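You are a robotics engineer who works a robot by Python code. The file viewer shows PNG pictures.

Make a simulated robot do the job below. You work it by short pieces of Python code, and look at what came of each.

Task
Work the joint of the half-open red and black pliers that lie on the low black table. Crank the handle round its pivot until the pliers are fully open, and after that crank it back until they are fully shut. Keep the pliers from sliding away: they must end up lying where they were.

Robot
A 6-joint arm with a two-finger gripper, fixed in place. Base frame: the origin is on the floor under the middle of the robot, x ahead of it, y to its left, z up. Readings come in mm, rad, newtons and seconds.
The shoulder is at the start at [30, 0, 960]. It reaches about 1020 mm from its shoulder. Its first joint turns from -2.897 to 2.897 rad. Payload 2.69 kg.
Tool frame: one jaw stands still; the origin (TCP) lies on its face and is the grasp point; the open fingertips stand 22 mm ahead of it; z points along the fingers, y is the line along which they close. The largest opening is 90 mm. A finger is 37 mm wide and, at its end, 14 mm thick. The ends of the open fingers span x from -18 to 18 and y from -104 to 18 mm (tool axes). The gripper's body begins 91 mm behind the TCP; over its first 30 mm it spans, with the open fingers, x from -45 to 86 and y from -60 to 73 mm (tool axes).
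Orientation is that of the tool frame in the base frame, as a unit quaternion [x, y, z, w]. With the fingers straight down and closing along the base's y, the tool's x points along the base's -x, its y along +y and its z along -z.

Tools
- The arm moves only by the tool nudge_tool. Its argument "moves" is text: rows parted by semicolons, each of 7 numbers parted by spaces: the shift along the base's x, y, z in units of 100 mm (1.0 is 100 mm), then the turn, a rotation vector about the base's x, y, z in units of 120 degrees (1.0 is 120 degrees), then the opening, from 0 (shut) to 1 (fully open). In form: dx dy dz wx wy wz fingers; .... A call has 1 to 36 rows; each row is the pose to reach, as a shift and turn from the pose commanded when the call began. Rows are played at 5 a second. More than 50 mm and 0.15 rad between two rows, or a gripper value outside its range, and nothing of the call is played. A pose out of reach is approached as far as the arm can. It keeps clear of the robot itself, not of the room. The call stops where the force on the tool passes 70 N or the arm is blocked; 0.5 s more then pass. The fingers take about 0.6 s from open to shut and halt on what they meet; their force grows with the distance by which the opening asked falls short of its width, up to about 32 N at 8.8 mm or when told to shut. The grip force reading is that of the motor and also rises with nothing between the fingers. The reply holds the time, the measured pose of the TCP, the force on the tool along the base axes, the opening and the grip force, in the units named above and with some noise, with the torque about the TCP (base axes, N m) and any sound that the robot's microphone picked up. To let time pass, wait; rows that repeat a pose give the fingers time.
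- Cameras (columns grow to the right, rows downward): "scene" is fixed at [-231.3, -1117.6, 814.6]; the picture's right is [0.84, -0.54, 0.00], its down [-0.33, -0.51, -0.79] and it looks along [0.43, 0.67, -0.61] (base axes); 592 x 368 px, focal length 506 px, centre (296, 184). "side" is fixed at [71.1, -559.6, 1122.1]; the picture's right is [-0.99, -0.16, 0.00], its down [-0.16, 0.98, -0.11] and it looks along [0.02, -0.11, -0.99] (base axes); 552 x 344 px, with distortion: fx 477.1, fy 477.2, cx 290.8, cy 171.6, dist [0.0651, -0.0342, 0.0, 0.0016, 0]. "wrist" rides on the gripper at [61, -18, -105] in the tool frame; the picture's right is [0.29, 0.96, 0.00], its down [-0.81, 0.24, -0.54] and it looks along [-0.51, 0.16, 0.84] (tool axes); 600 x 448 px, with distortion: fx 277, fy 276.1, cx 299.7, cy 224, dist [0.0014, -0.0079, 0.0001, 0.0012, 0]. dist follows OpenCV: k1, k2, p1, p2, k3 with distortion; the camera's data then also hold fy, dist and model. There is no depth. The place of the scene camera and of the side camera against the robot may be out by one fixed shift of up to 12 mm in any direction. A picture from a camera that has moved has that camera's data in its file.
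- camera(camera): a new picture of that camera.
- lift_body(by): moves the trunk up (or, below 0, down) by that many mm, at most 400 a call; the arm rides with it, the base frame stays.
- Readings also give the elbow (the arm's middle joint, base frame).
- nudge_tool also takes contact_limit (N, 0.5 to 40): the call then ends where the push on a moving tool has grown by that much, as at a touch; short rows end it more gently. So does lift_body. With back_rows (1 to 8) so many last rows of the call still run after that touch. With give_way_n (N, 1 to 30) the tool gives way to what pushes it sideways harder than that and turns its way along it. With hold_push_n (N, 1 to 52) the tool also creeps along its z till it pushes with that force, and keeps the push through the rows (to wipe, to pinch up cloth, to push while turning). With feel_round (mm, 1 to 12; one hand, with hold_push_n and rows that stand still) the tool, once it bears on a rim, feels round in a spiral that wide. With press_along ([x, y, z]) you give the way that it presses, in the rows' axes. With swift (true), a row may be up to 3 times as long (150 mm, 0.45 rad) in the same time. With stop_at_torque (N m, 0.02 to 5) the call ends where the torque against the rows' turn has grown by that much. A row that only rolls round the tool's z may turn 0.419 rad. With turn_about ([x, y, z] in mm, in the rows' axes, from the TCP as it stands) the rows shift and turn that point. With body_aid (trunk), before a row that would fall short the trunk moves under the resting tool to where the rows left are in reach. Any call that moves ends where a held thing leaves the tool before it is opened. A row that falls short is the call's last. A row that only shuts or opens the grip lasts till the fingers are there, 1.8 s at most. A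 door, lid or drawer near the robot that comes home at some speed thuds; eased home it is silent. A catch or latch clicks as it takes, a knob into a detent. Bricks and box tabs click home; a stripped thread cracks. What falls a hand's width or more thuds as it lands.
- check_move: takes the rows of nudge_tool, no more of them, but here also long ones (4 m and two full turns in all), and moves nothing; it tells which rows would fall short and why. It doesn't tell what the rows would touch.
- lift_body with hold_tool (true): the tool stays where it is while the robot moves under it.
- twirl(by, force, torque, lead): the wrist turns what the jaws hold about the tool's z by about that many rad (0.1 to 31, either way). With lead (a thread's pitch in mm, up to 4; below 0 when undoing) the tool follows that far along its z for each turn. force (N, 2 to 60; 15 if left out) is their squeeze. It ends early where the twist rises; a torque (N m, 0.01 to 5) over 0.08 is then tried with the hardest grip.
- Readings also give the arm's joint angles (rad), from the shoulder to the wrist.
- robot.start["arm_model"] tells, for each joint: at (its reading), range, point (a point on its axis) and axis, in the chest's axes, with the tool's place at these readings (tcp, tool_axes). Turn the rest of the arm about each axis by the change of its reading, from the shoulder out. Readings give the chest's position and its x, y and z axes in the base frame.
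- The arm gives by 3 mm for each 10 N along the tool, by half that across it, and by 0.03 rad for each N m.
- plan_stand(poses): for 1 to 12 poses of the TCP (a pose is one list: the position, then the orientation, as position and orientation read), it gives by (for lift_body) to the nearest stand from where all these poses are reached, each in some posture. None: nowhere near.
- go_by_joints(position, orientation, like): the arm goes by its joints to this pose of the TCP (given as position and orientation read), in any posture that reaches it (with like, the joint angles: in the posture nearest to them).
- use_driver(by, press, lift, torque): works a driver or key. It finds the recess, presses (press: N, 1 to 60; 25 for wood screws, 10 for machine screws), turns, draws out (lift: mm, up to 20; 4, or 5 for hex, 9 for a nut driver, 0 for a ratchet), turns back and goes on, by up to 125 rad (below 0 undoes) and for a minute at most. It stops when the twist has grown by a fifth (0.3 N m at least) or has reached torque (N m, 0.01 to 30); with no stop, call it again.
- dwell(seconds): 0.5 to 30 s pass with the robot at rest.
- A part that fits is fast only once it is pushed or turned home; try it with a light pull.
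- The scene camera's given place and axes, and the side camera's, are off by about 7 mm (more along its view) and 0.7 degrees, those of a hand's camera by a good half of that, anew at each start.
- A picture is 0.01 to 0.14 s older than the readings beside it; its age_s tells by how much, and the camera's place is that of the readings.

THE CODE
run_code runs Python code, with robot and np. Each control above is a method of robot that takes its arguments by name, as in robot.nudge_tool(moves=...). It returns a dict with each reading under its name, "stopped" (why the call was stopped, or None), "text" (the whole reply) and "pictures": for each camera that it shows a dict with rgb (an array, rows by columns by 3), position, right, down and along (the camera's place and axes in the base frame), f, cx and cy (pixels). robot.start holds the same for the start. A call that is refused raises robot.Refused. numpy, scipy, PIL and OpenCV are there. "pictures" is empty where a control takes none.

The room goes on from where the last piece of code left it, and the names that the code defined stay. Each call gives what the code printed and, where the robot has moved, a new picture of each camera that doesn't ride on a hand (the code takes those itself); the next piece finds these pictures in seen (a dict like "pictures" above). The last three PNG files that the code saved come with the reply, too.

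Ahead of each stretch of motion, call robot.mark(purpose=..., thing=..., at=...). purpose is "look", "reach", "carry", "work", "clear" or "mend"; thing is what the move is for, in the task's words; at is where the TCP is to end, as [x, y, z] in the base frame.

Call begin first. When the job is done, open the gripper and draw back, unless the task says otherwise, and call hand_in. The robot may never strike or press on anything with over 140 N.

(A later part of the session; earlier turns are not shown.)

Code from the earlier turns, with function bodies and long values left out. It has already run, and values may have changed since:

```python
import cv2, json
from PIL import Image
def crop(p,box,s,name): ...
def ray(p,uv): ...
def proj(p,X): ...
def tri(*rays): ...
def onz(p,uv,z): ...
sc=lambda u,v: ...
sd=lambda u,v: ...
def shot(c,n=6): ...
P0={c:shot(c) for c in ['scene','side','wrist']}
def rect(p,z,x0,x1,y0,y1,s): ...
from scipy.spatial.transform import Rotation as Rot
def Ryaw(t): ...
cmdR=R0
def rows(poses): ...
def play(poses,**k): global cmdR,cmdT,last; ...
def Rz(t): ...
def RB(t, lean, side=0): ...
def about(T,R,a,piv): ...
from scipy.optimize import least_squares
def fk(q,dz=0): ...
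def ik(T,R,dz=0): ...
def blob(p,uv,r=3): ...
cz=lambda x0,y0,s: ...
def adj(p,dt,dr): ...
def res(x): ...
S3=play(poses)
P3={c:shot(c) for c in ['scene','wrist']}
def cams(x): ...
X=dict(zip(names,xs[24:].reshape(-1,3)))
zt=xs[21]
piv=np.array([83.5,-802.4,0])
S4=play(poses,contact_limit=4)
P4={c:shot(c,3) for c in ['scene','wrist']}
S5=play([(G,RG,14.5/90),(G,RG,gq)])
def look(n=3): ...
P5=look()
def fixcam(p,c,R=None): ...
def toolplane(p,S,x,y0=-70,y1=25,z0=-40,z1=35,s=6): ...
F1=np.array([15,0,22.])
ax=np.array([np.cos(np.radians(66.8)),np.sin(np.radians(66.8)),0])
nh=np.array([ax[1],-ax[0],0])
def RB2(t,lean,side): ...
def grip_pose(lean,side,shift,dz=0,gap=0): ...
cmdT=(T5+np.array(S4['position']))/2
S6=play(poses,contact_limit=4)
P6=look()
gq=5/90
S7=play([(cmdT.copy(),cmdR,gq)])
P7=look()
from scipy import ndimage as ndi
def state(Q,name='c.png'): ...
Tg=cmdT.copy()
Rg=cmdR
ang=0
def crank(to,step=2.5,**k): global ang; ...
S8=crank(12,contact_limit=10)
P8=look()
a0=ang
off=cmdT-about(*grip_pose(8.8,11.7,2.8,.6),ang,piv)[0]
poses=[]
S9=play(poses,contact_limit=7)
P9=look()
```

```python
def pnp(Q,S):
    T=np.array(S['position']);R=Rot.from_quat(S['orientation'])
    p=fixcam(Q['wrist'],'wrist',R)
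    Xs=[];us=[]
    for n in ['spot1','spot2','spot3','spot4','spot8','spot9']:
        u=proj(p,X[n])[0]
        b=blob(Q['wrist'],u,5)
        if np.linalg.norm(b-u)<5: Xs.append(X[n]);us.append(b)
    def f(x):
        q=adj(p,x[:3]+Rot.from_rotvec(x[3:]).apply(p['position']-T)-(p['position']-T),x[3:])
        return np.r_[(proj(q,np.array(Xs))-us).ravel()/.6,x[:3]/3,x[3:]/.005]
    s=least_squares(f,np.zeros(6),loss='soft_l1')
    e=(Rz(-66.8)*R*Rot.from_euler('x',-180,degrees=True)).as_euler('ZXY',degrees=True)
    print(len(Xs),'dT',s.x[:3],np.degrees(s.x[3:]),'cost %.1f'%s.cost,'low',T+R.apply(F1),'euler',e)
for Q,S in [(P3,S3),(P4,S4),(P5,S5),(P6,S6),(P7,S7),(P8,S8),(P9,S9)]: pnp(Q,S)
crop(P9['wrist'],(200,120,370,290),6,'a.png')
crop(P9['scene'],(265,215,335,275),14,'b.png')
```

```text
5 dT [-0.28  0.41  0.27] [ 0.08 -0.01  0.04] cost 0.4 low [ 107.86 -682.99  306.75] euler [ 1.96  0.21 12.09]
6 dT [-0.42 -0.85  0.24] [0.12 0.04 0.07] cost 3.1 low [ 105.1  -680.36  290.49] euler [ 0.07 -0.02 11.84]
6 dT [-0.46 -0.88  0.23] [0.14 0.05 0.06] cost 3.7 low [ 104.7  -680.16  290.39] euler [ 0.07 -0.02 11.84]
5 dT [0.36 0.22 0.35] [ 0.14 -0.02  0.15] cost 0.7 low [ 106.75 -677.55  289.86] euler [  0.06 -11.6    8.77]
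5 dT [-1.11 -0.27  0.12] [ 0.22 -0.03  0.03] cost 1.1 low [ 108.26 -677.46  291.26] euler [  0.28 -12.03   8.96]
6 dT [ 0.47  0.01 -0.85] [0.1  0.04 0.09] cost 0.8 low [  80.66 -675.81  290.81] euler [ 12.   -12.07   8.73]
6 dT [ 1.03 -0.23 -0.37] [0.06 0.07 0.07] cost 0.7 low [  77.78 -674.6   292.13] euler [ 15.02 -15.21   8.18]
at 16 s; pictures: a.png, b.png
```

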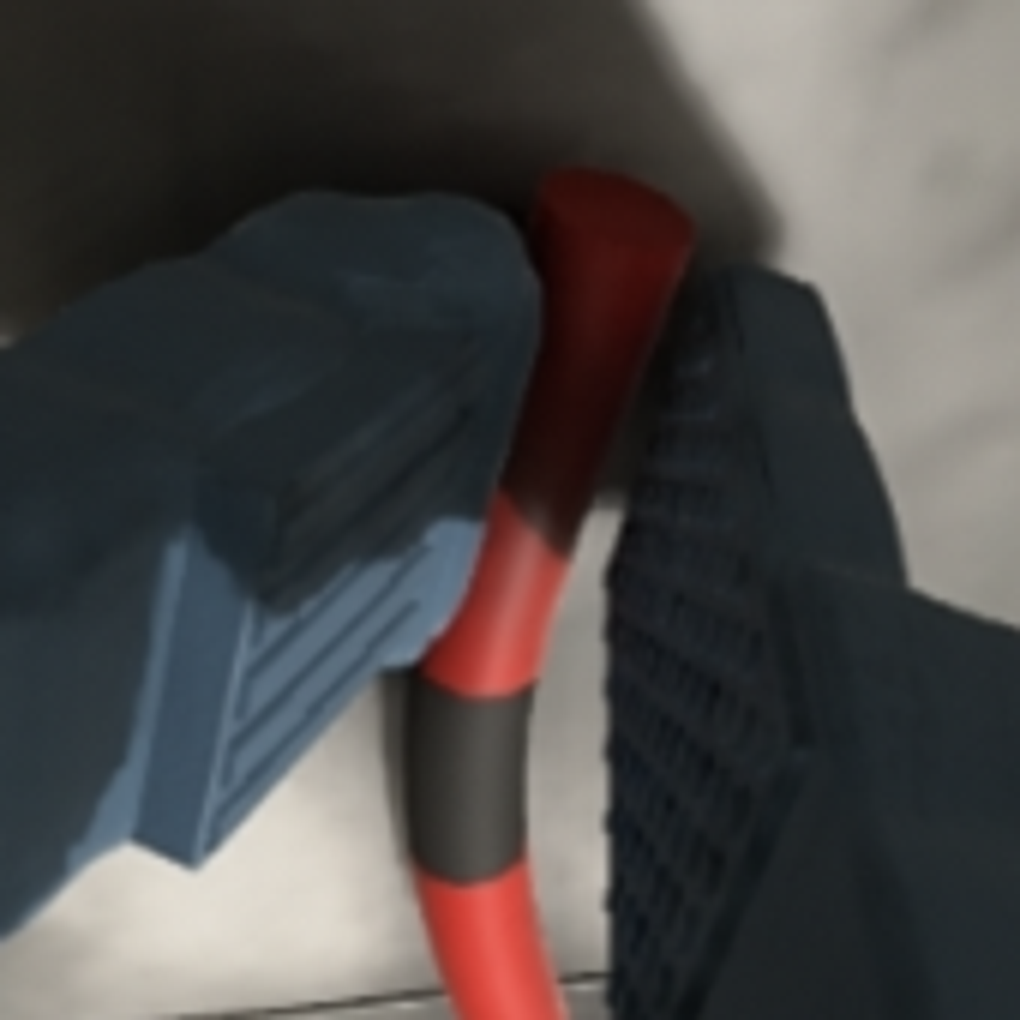

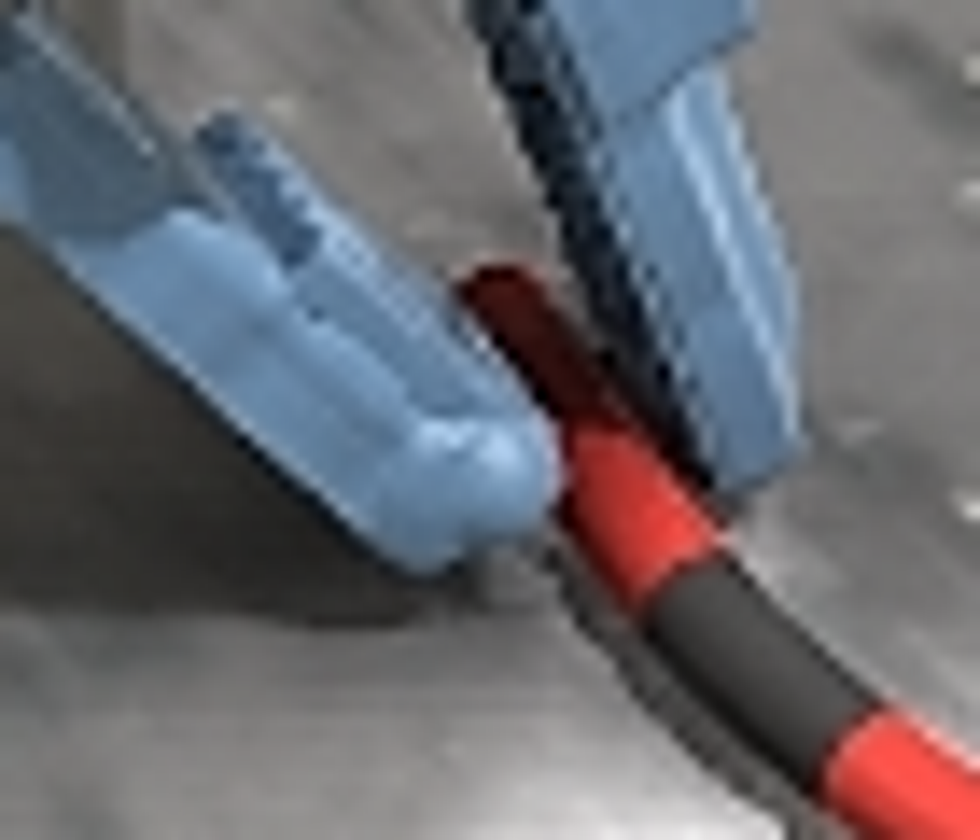

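```python
u=.6
T,R=about(*grip_pose(8.8-1.3*u,11.7+5.8*u,2.8,.6-.8*u**3),a0+(17-a0)*u,piv)
print(cmdT,T+off*[1,1,1-u]);cmdT=T+off*[1,1,1-u];cmdR=R;ang=a0+(17-a0)*u
Tg,Rg=about(cmdT+[0,0,.2],cmdR,-ang,piv)
gq=7/90
S10=crank(22,step=1.2,contact_limit=12)
P10=look();state(P10);pnp(P10,S10)
```

```text
[  69.9 -685.3  315.2] [  66.41 -686.98  313.77]
time: 17.9
position: [55.2, -689.3, 316.0]
orientation: [0.711, 0.687, 0.044, 0.146]
ft_force: [2.5, -1.0, 2.8]
ft_torque: [-0.02, -0.08, 0.02]
width: 8.0
grasp_force: 0.0
joint angles: [1.627, 1.77, 0.0, 0.7, 0.506, 0.592, -0.435]
elbow: [7.8, -388.4, 815.2]
joints allow a turn about the tool's z of: [3.316, -2.443]
trunk travel left (down, up): [-2.0, 538.0]
chest position: [0.7, -2.8, 932.4]
chest axes: [[1.0, 0.0, -0.0003], [0.0, 1.0, 0.0035], [0.0003, -0.0035, 1.0]]
  red [ 159.98 -706.19] r 122.9 ang 51.5 n 9214
  red [  56.94 -704.58] r 101.4 ang 105.2 n 2519
  red [  67.91 -758.24] r 46.8 ang 109.4 n 8562
  red [ 125.25 -767.05] r 54.7 ang 40.3 n 7561
6 dT [ 0.49 -1.31 -0.85] [ 0.07  0.12 -0.01] cost 1.0 low [  61.78 -677.7   292.95] euler [ 22.36 -15.54   8.23]
at 18 s; pictures: scene, side, a.png, b.png, c.png
```

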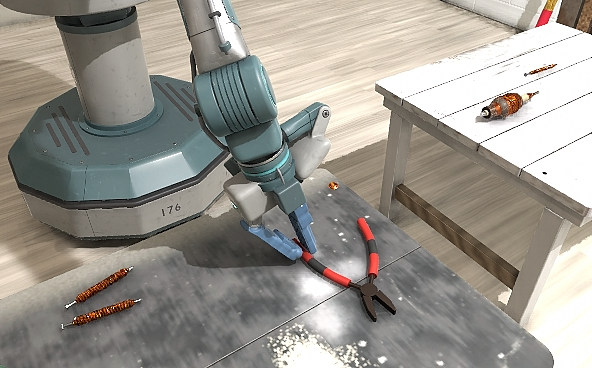

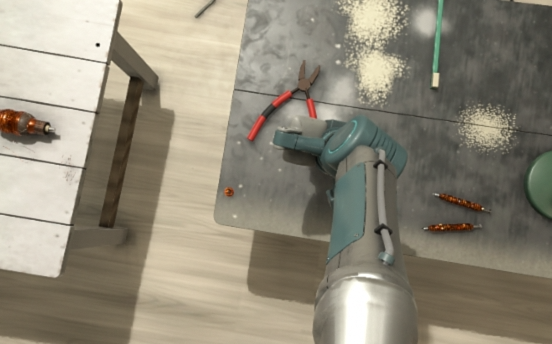

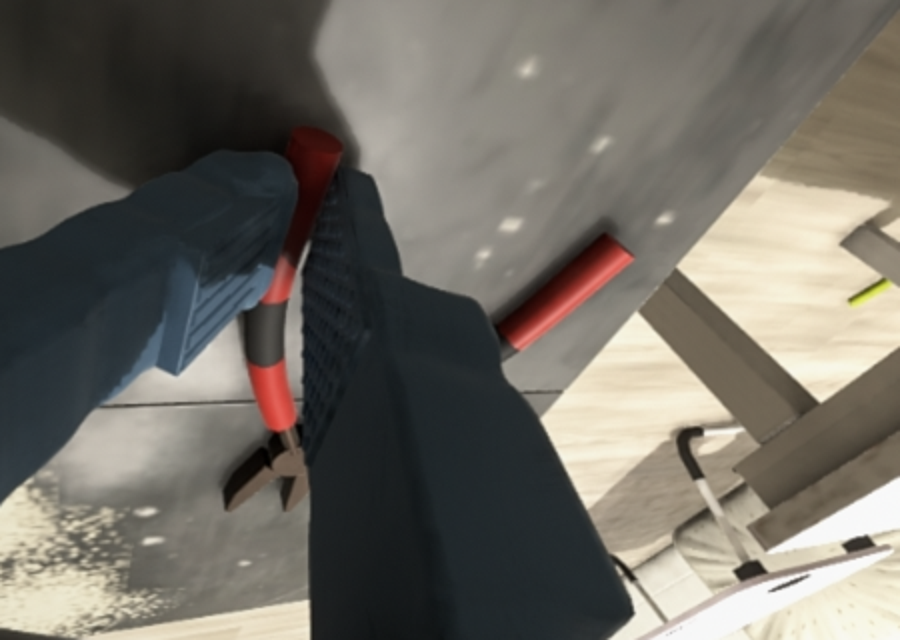

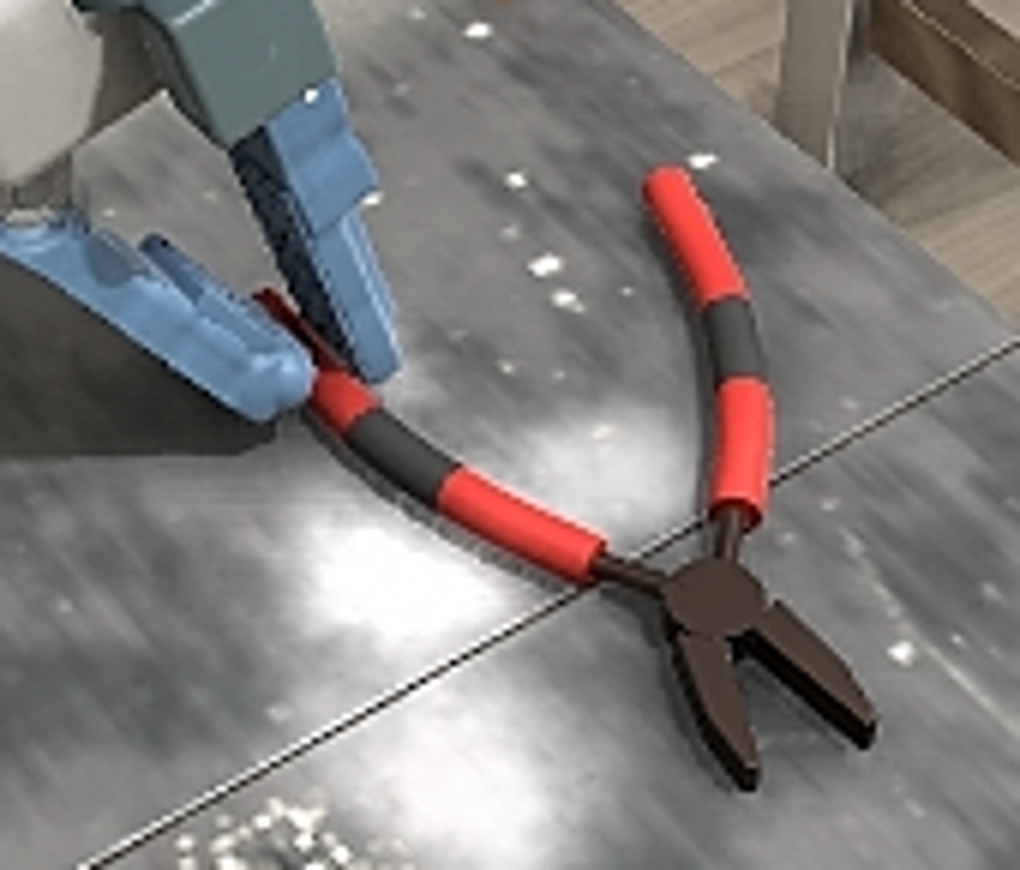

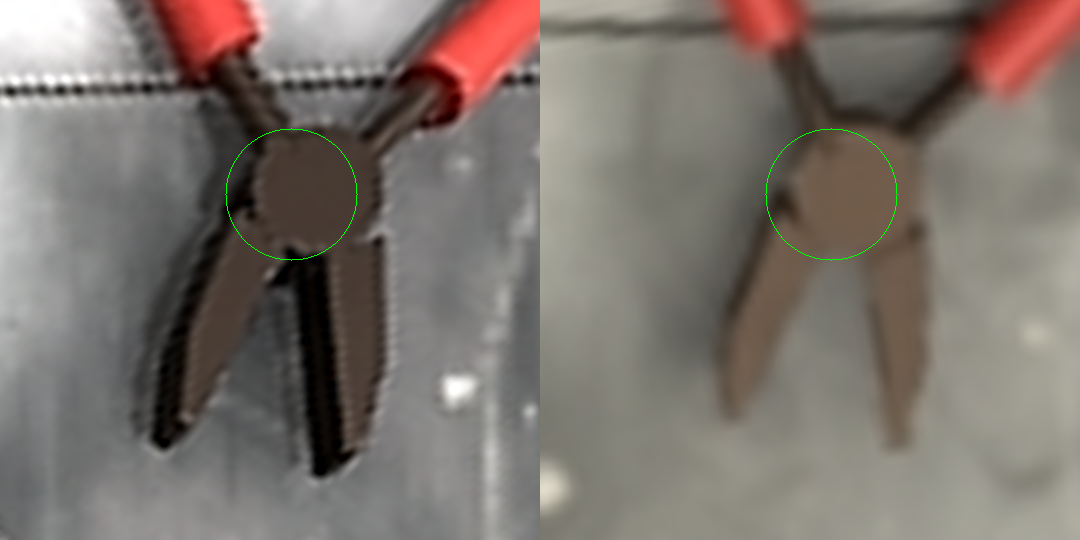

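```python
def reds(Q):
    p=fixcam(Q['scene'],'scene');im=rect(p,zt+6,0,210,-870,-640,4).astype(float)
    L,n=ndi.label(im[...,0]-im[...,1]>70);cs=[]
    for i in range(1,n+1):
        yy,xx=np.nonzero(L==i)
        if len(xx)>800: cs.append(np.array([xx.mean()/4,-640-yy.mean()/4]))
    inn=sorted([c for c in cs if np.linalg.norm(c-piv[:2])<75],key=lambda c:c[0])
    out=sorted([c for c in cs if np.linalg.norm(c-piv[:2])>=75],key=lambda c:c[0])
    law=lambda a,b,d:np.degrees(np.arccos((a*a+b*b-d*d)/(2*a*b)))
    return round(law(49.6,51.8,np.linalg.norm(inn[0]-inn[1]))-55.3+19,1),round(law(49.6,119.8,np.linalg.norm(inn[0]-out[-1]))-45.3+19,1)
print([reds(Q) for Q in (P0,P7,P8,P9,P10)])
cmdT=np.array(S10['position'])
Tc=cmdT.copy();Rc=cmdR;pv=np.array([88,-801.3,0]);poses=[]
for u in [.12,.35,.62,.86,1]:
    T,R=about(Tc,Rc,3*u,pv);poses.append((T+u*np.array([-4,-1,-.3]),R,gq))
robot.mark(purpose='work',thing='handle of the red and black pliers',at=[float(v) for v in poses[-1][0]])
S11=play(poses,contact_limit=12);ang=25
P11=look();state(P11);pnp(P11,S11);print(reds(P11))
```

```text
[(np.float64(19.0), np.float64(19.1)), (np.float64(19.2), np.float64(19.6)), (np.float64(28.3), np.float64(29.6)), (np.float64(30.9), np.float64(32.2)), (np.float64(33.4), np.float64(35.4))]
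time: 19.4
position: [48.4, -690.8, 315.7]
orientation: [0.694, 0.703, 0.049, 0.147]
ft_force: [-1.8, 0.5, 1.3]
ft_torque: [0.02, 0.04, 0.02]
width: 8.0
grasp_force: 0.5
joint angles: [1.642, 1.792, 0.0, 0.644, 0.494, 0.642, -0.471]
elbow: [1.7, -387.8, 804.1]
joints allow a turn about the tool's z of: [3.316, -2.443]
trunk travel left (down, up): [-2.0, 538.0]
chest position: [0.4, -2.9, 932.4]
chest axes: [[1.0, -0.0004, -0.0001], [0.0004, 1.0, 0.0036], [0.0001, -0.0036, 1.0]]
stopped in row 5: the force on the tool changed by as much as was asked; the commanded pose now lies on the row's line, as far along as the tool got
  red [ 152.41 -698.43] r 124.7 ang 56.5 n 9589
  red [  49.95 -707.32] r 100.8 ang 109.4 n 2602
  red [  66.03 -759.22] r 46.6 ang 112.0 n 8605
  red [ 123.97 -762.35] r 56.9 ang 44.7 n 7380
6 dT [ 0.49  0.62 -0.7 ] [-0.    0.16  0.08] cost 1.0 low [  54.54 -678.92  292.68] euler [ 25.09 -15.84   8.29]
(np.float64(33.5), np.float64(35.3))
at 19 s; pictures: scene, side, a.png, b.png, c.png
```

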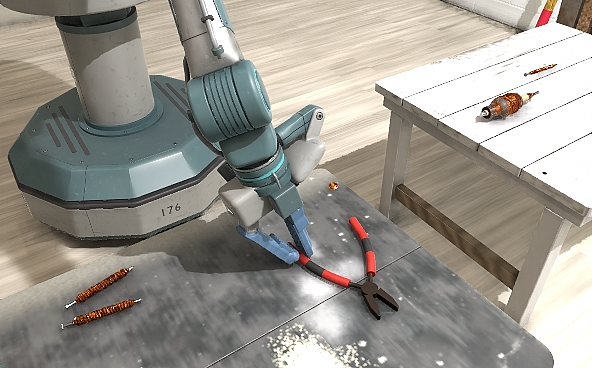

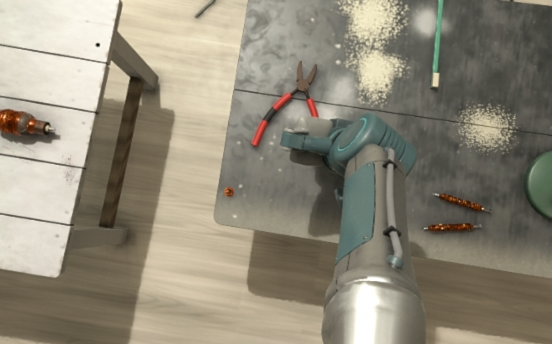

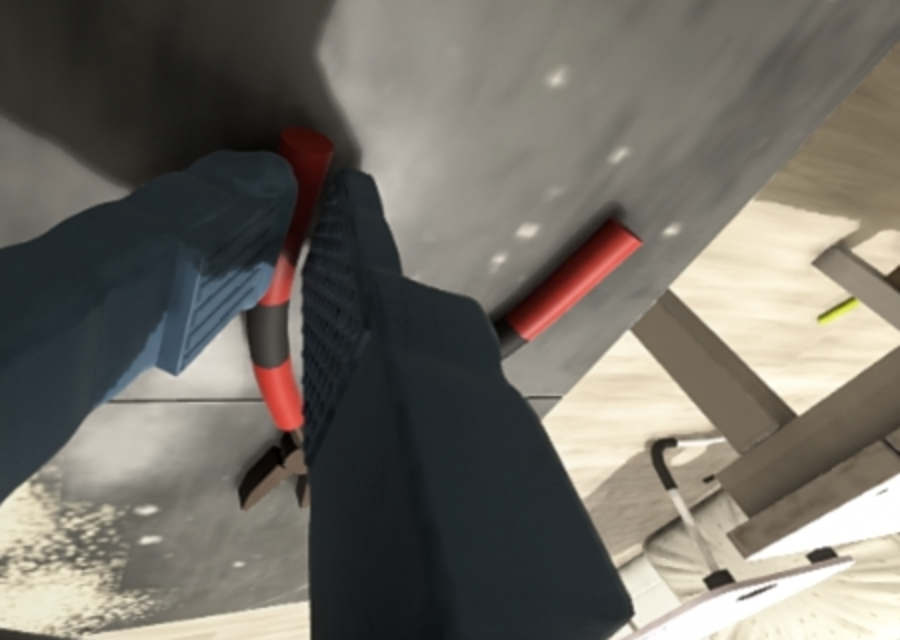

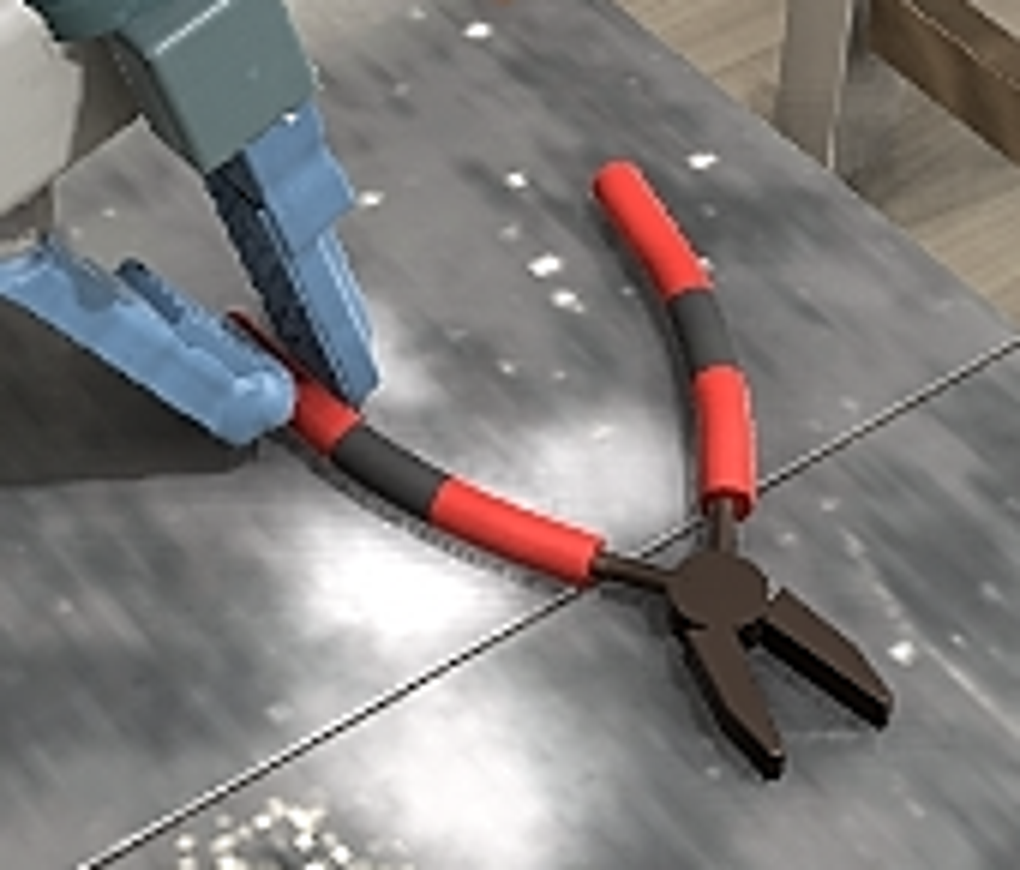

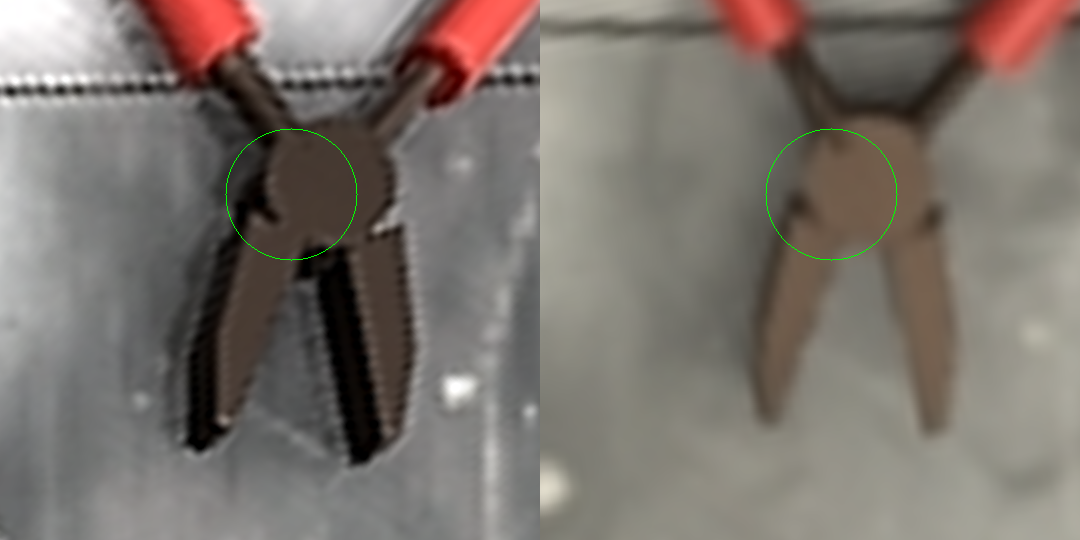

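```python
Tc=cmdT.copy();Rc=cmdR;pv=np.array([84.5,-802,0])
axh=Rz(25).apply(ax);lowp=Tc+Rc.apply(F1)
def close_pose(a,k):
    Q=Rot.from_rotvec(-axh*np.radians(3.2*k))
    T=lowp+Q.apply(Tc-lowp)+k*(np.array([0,0,-.4])+.4*Rz(25).apply(nh))
    return about(T,Q*Rc,a-25,pv)
poses=[]
for i in range(1,12):
    u=i/11;s=.6*(3*u*u-2*u**3)+.4*u
    poses.append((*close_pose(25-17*s,min(1,1.3*u)),gq))
robot.mark(purpose='work',thing='handle of the red and black pliers',at=[float(v) for v in poses[-1][0]])
S12=play(poses,contact_limit=25)
P12=look();state(P12);pnp(P12,S12);print(reds(P12))
```

```text
time: 22.1
position: [80.4, -685.5, 316.0]
orientation: [0.789, 0.59, 0.043, 0.169]
ft_force: [-1.8, -0.7, 4.7]
ft_torque: [0.05, 0.02, 0.03]
width: 7.7
grasp_force: 0.1
joint angles: [1.59, 1.717, 0.0, 0.846, 0.682, 0.447, -0.335]
elbow: [21.8, -397.3, 833.9]
joints allow a turn about the tool's z of: [3.316, -2.618]
trunk travel left (down, up): [-2.0, 538.0]
chest position: [0.6, -2.6, 932.4]
chest axes: [[1.0, 0.0, -0.0002], [0.0, 1.0, 0.0033], [0.0002, -0.0033, 1.0]]
  red [ 148.82 -711.97] r 111.6 ang 54.2 n 8765
  red [  73.98 -699.57] r 103.3 ang 95.3 n 2399
  red [  66.14 -754.49] r 51.0 ang 109.9 n 8481
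  red [ 110.47 -770.48] r 41.8 ang 49.8 n 7445
6 dT [ 1.29  0.53 -0.34] [0.1  0.02 0.09] cost 0.8 low [  90.79 -676.08  293.37] euler [  8.08 -18.49   7.97]
(np.float64(19.0), np.float64(20.3))
at 22 s; pictures: scene, side, a.png, b.png, c.png
```

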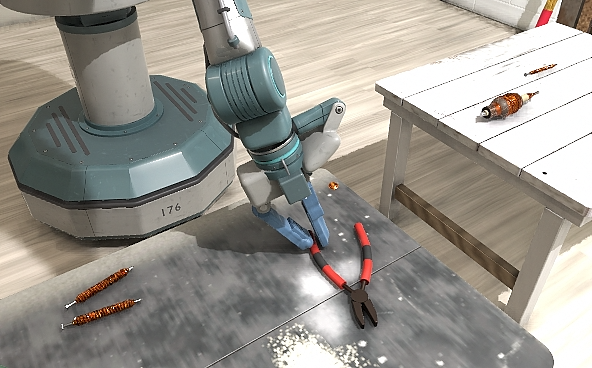

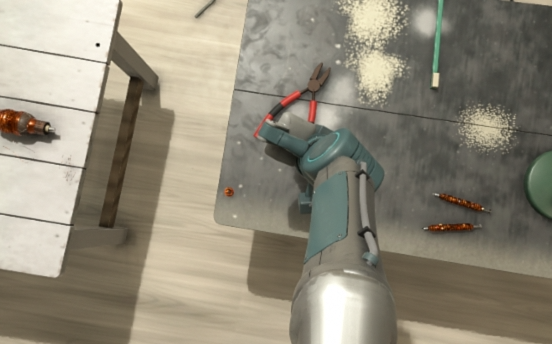

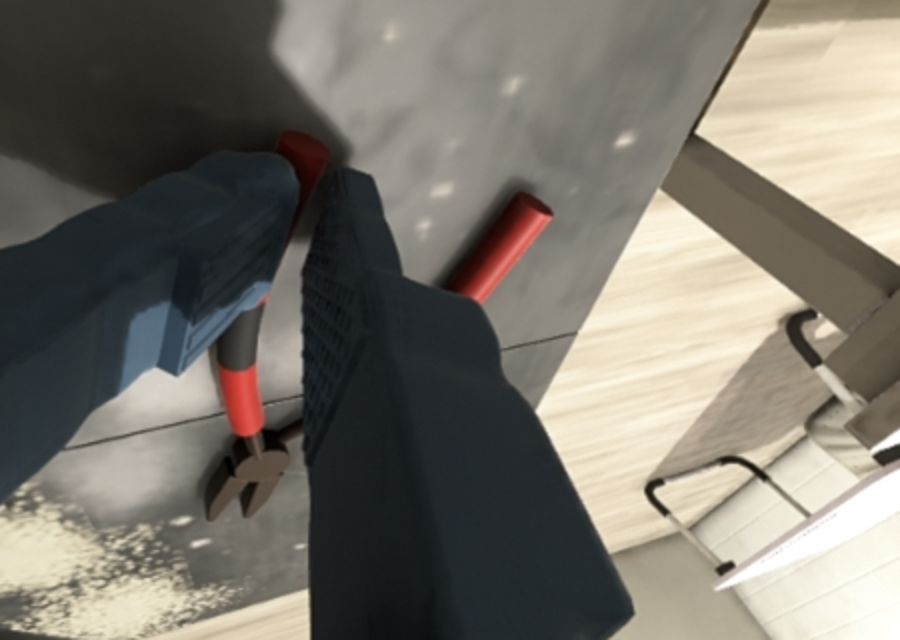

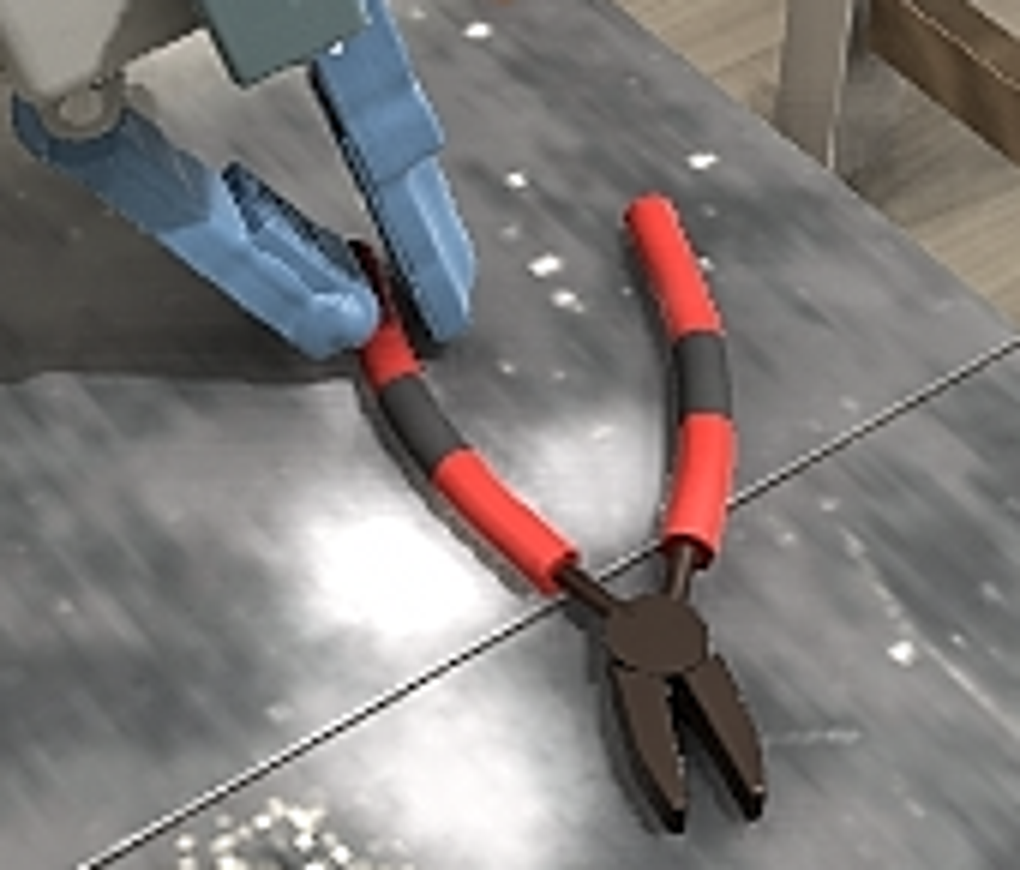

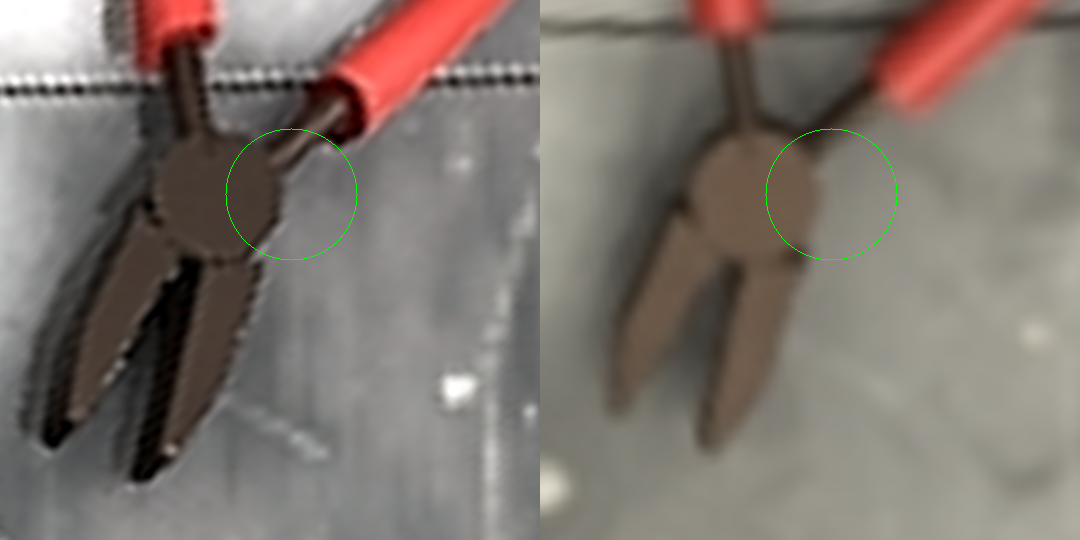

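```python
def wview(Q,S,name,x0=50,y0=-745,w=100,h=100):
    T=np.array(S['position']);R=Rot.from_quat(S['orientation'])
    im=rect(fixcam(Q['wrist'],'wrist',R),296,x0,x0+w,y0,y0+h,9)
    n=R.apply([0,1,0]);nh_=n*[1,1,0];nh_/=np.linalg.norm(nh_);pp=[]
    for F in (F1,F1*[-1,1,1]):
        p=T+R.apply(F);c=p.copy();c[2]=296;c=c+nh_*(-6-(c-p)@n)/(nh_@n)
        pp.append(c+6*nh_)
    cv2.line(im,*[(int((p[0]-x0)*9),int((y0+h-p[1])*9)) for p in pp],(0,255,0),1)
    Image.fromarray((255*(im/255)**.7).astype(np.uint8)).save(name)
wview(P12,S12,'a.png');wview(P7,S7,'b.png')
```

```text
at 22 s; pictures: a.png, b.png
```

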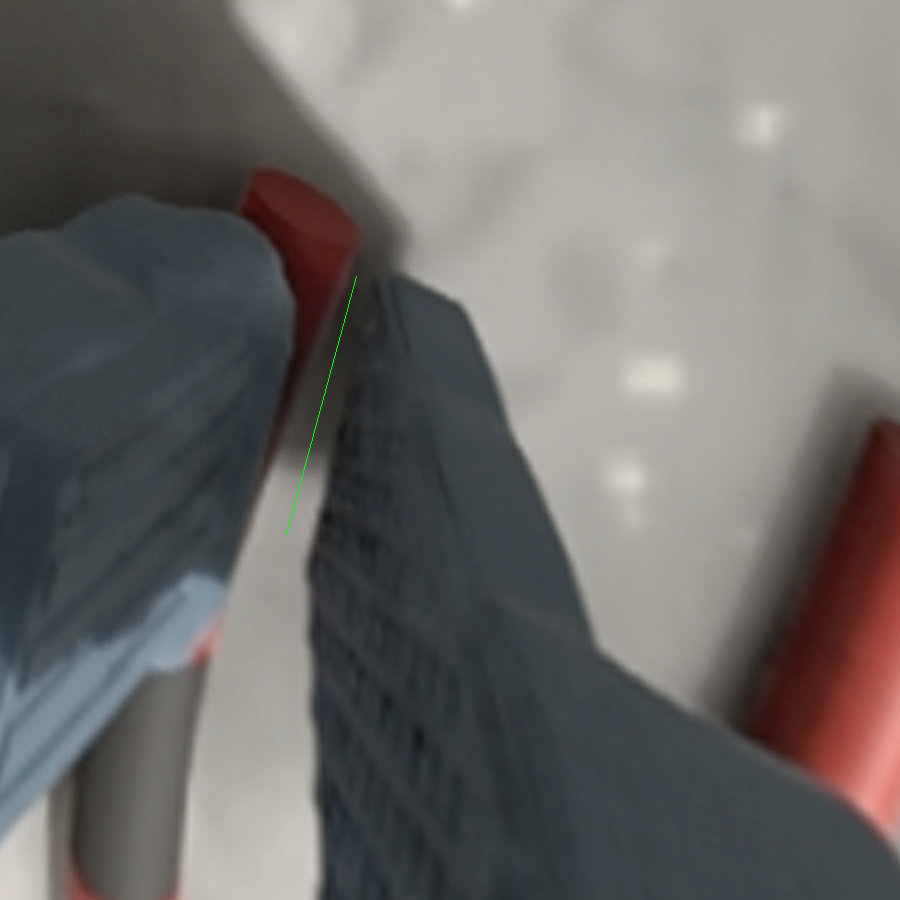

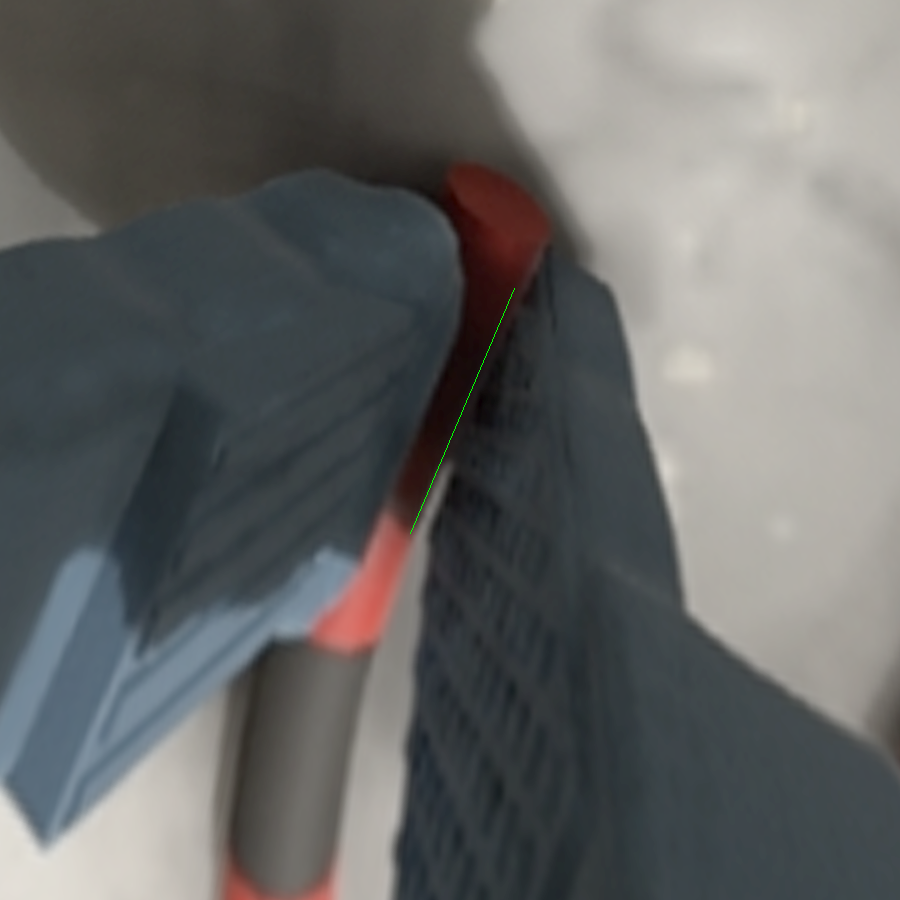

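```python
T12=np.array(S12['position']);R12=Rot.from_quat(S12['orientation'])
print(cmdT,T12)
cmdT=T12+[.3,0,-.9]   # 4 N of give taken out
lowp=cmdT+cmdR.apply(F1);Rn=RB2(69.8,3,18);dw=(Rn*cmdR.inv()).as_rotvec();R_=cmdR
print(lowp)
poses=[(cmdT.copy(),cmdR,13/90)]
for u,z in [(.15,292.5),(.4,292.5),(.65,292.4),(.87,292.1),(1,291.6),(1,291.0),(1,290.5),(1,290.0)]:
    R=Rot.from_rotvec(dw*u)*R_;p=lowp-ax*1.5*u;p[2]=z
    poses.append((p-R.apply(F1),R,13/90))
robot.mark(purpose='mend',thing='handle of the red and black pliers',at=[float(v) for v in poses[-1][0]])
S13=play(poses,contact_limit=10)
P13=look();pnp(P13,S13);print(reds(P13));wview(P13,S13,'c.png')
```

```text
[  81.64 -684.87  314.9 ] [  80.4 -685.5  316. ]
[  91.28 -676.27  292.48]
time: 25.2
position: [80.6, -688.2, 312.1]
orientation: [0.813, 0.56, 0.069, 0.141]
ft_force: [-0.1, -0.4, 2.2]
ft_torque: [0.01, -0.05, 0.01]
width: 12.8
grasp_force: 0.0
joint angles: [1.592, 1.775, 0.0, 0.703, 0.529, 0.569, -0.091]
elbow: [23.9, -389.3, 808.5]
joints allow a turn about the tool's z of: [2.967, -2.793]
trunk travel left (down, up): [-2.0, 538.0]
chest position: [0.7, -2.8, 932.4]
chest axes: [[1.0, 0.0, -0.0003], [0.0, 1.0, 0.0035], [0.0003, -0.0035, 1.0]]
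6 dT [ 0.19  1.26 -1.87] [0.07 0.05 0.11] cost 1.0 low [  91.99 -677.59  290.5 ] euler [  2.75 -17.87   2.76]
(np.float64(18.9), np.float64(20.3))
at 25 s; pictures: scene, side, a.png, b.png, c.png
```

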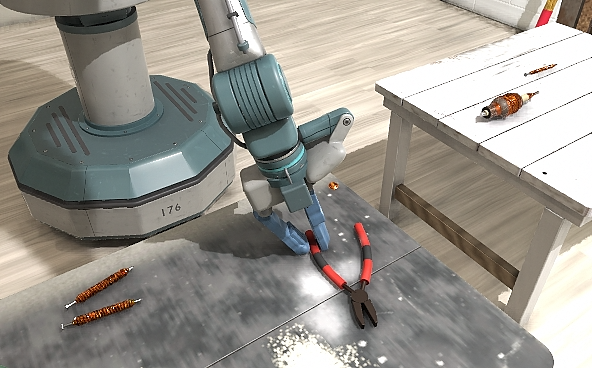

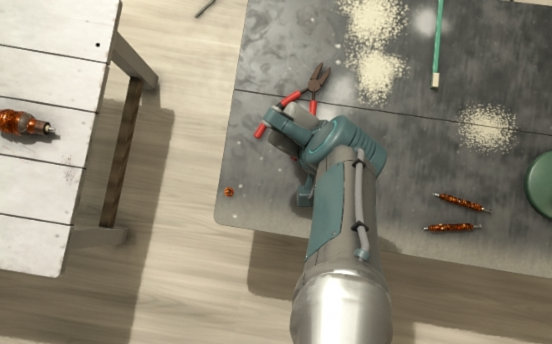

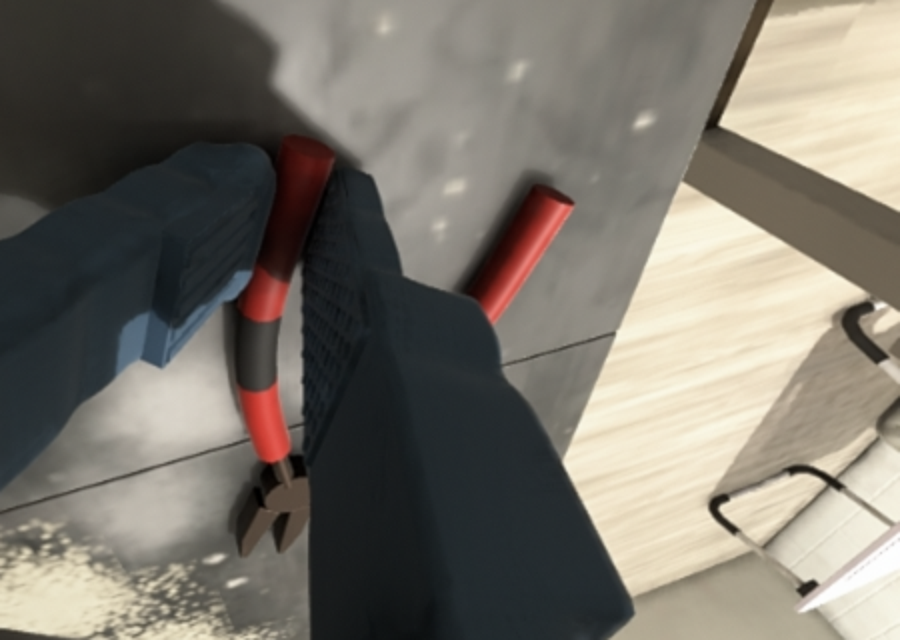

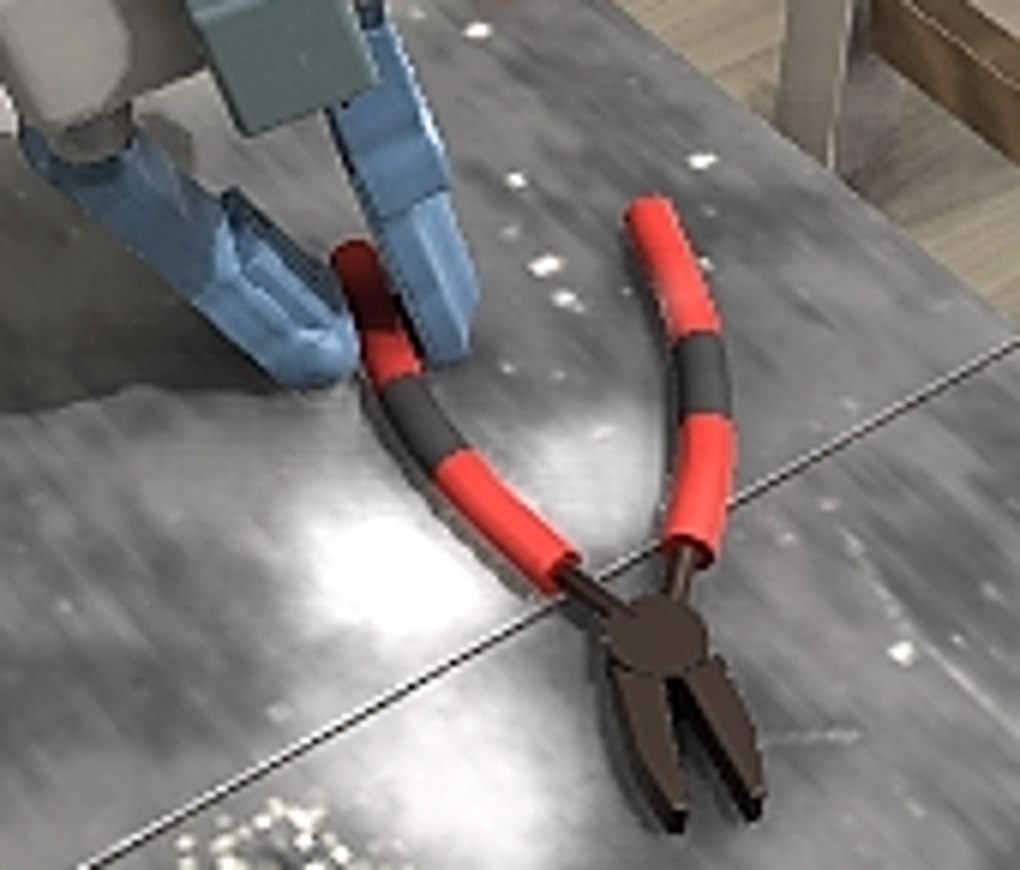

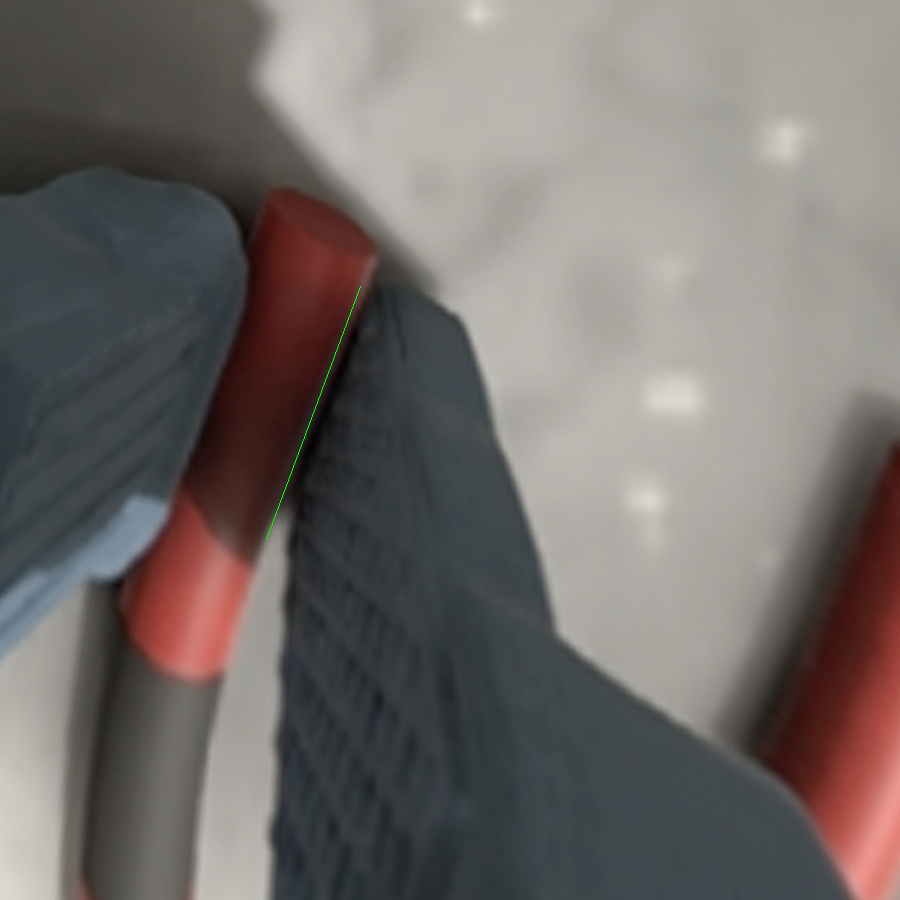

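```python
gq=4/90
S14=play([(cmdT.copy(),cmdR,gq)])
P14=look();state(P14);pnp(P14,S14);print(reds(P14))
```

```text
time: 26.1
position: [80.3, -688.3, 312.1]
orientation: [0.814, 0.559, 0.071, 0.142]
ft_force: [1.2, -0.4, 2.1]
mean force: [1.6, 0.39, 2.35]
ft_torque: [-0.14, -0.13, 0.0]
width: 9.4
grasp_force: 20.4
joint angles: [1.593, 1.778, 0.0, 0.696, 0.534, 0.578, -0.098]
elbow: [20.9, -388.8, 810.7]
joints allow a turn about the tool's z of: [2.967, -2.793]
trunk travel left (down, up): [-2.0, 538.0]
chest position: [0.8, -2.8, 932.4]
chest axes: [[1.0, 0.0001, -0.0004], [-0.0001, 1.0, 0.0036], [0.0004, -0.0036, 1.0]]
  red [ 148.82 -711.89] r 111.6 ang 54.2 n 8613
  red [  75.32 -700.92] r 101.8 ang 94.6 n 1966
  red [  67.05 -754.54] r 50.6 ang 109.0 n 8408
  red [ 110.24 -770.91] r 41.3 ang 49.7 n 7500
6 dT [ 1.07 -0.66 -0.75] [ 0.13 -0.01  0.12] cost 1.0 low [  91.81 -677.69  290.56] euler [  2.57 -18.09   2.6 ]
(np.float64(17.8), np.float64(19.4))
at 26 s; pictures: scene, side, a.png, b.png, c.png
```

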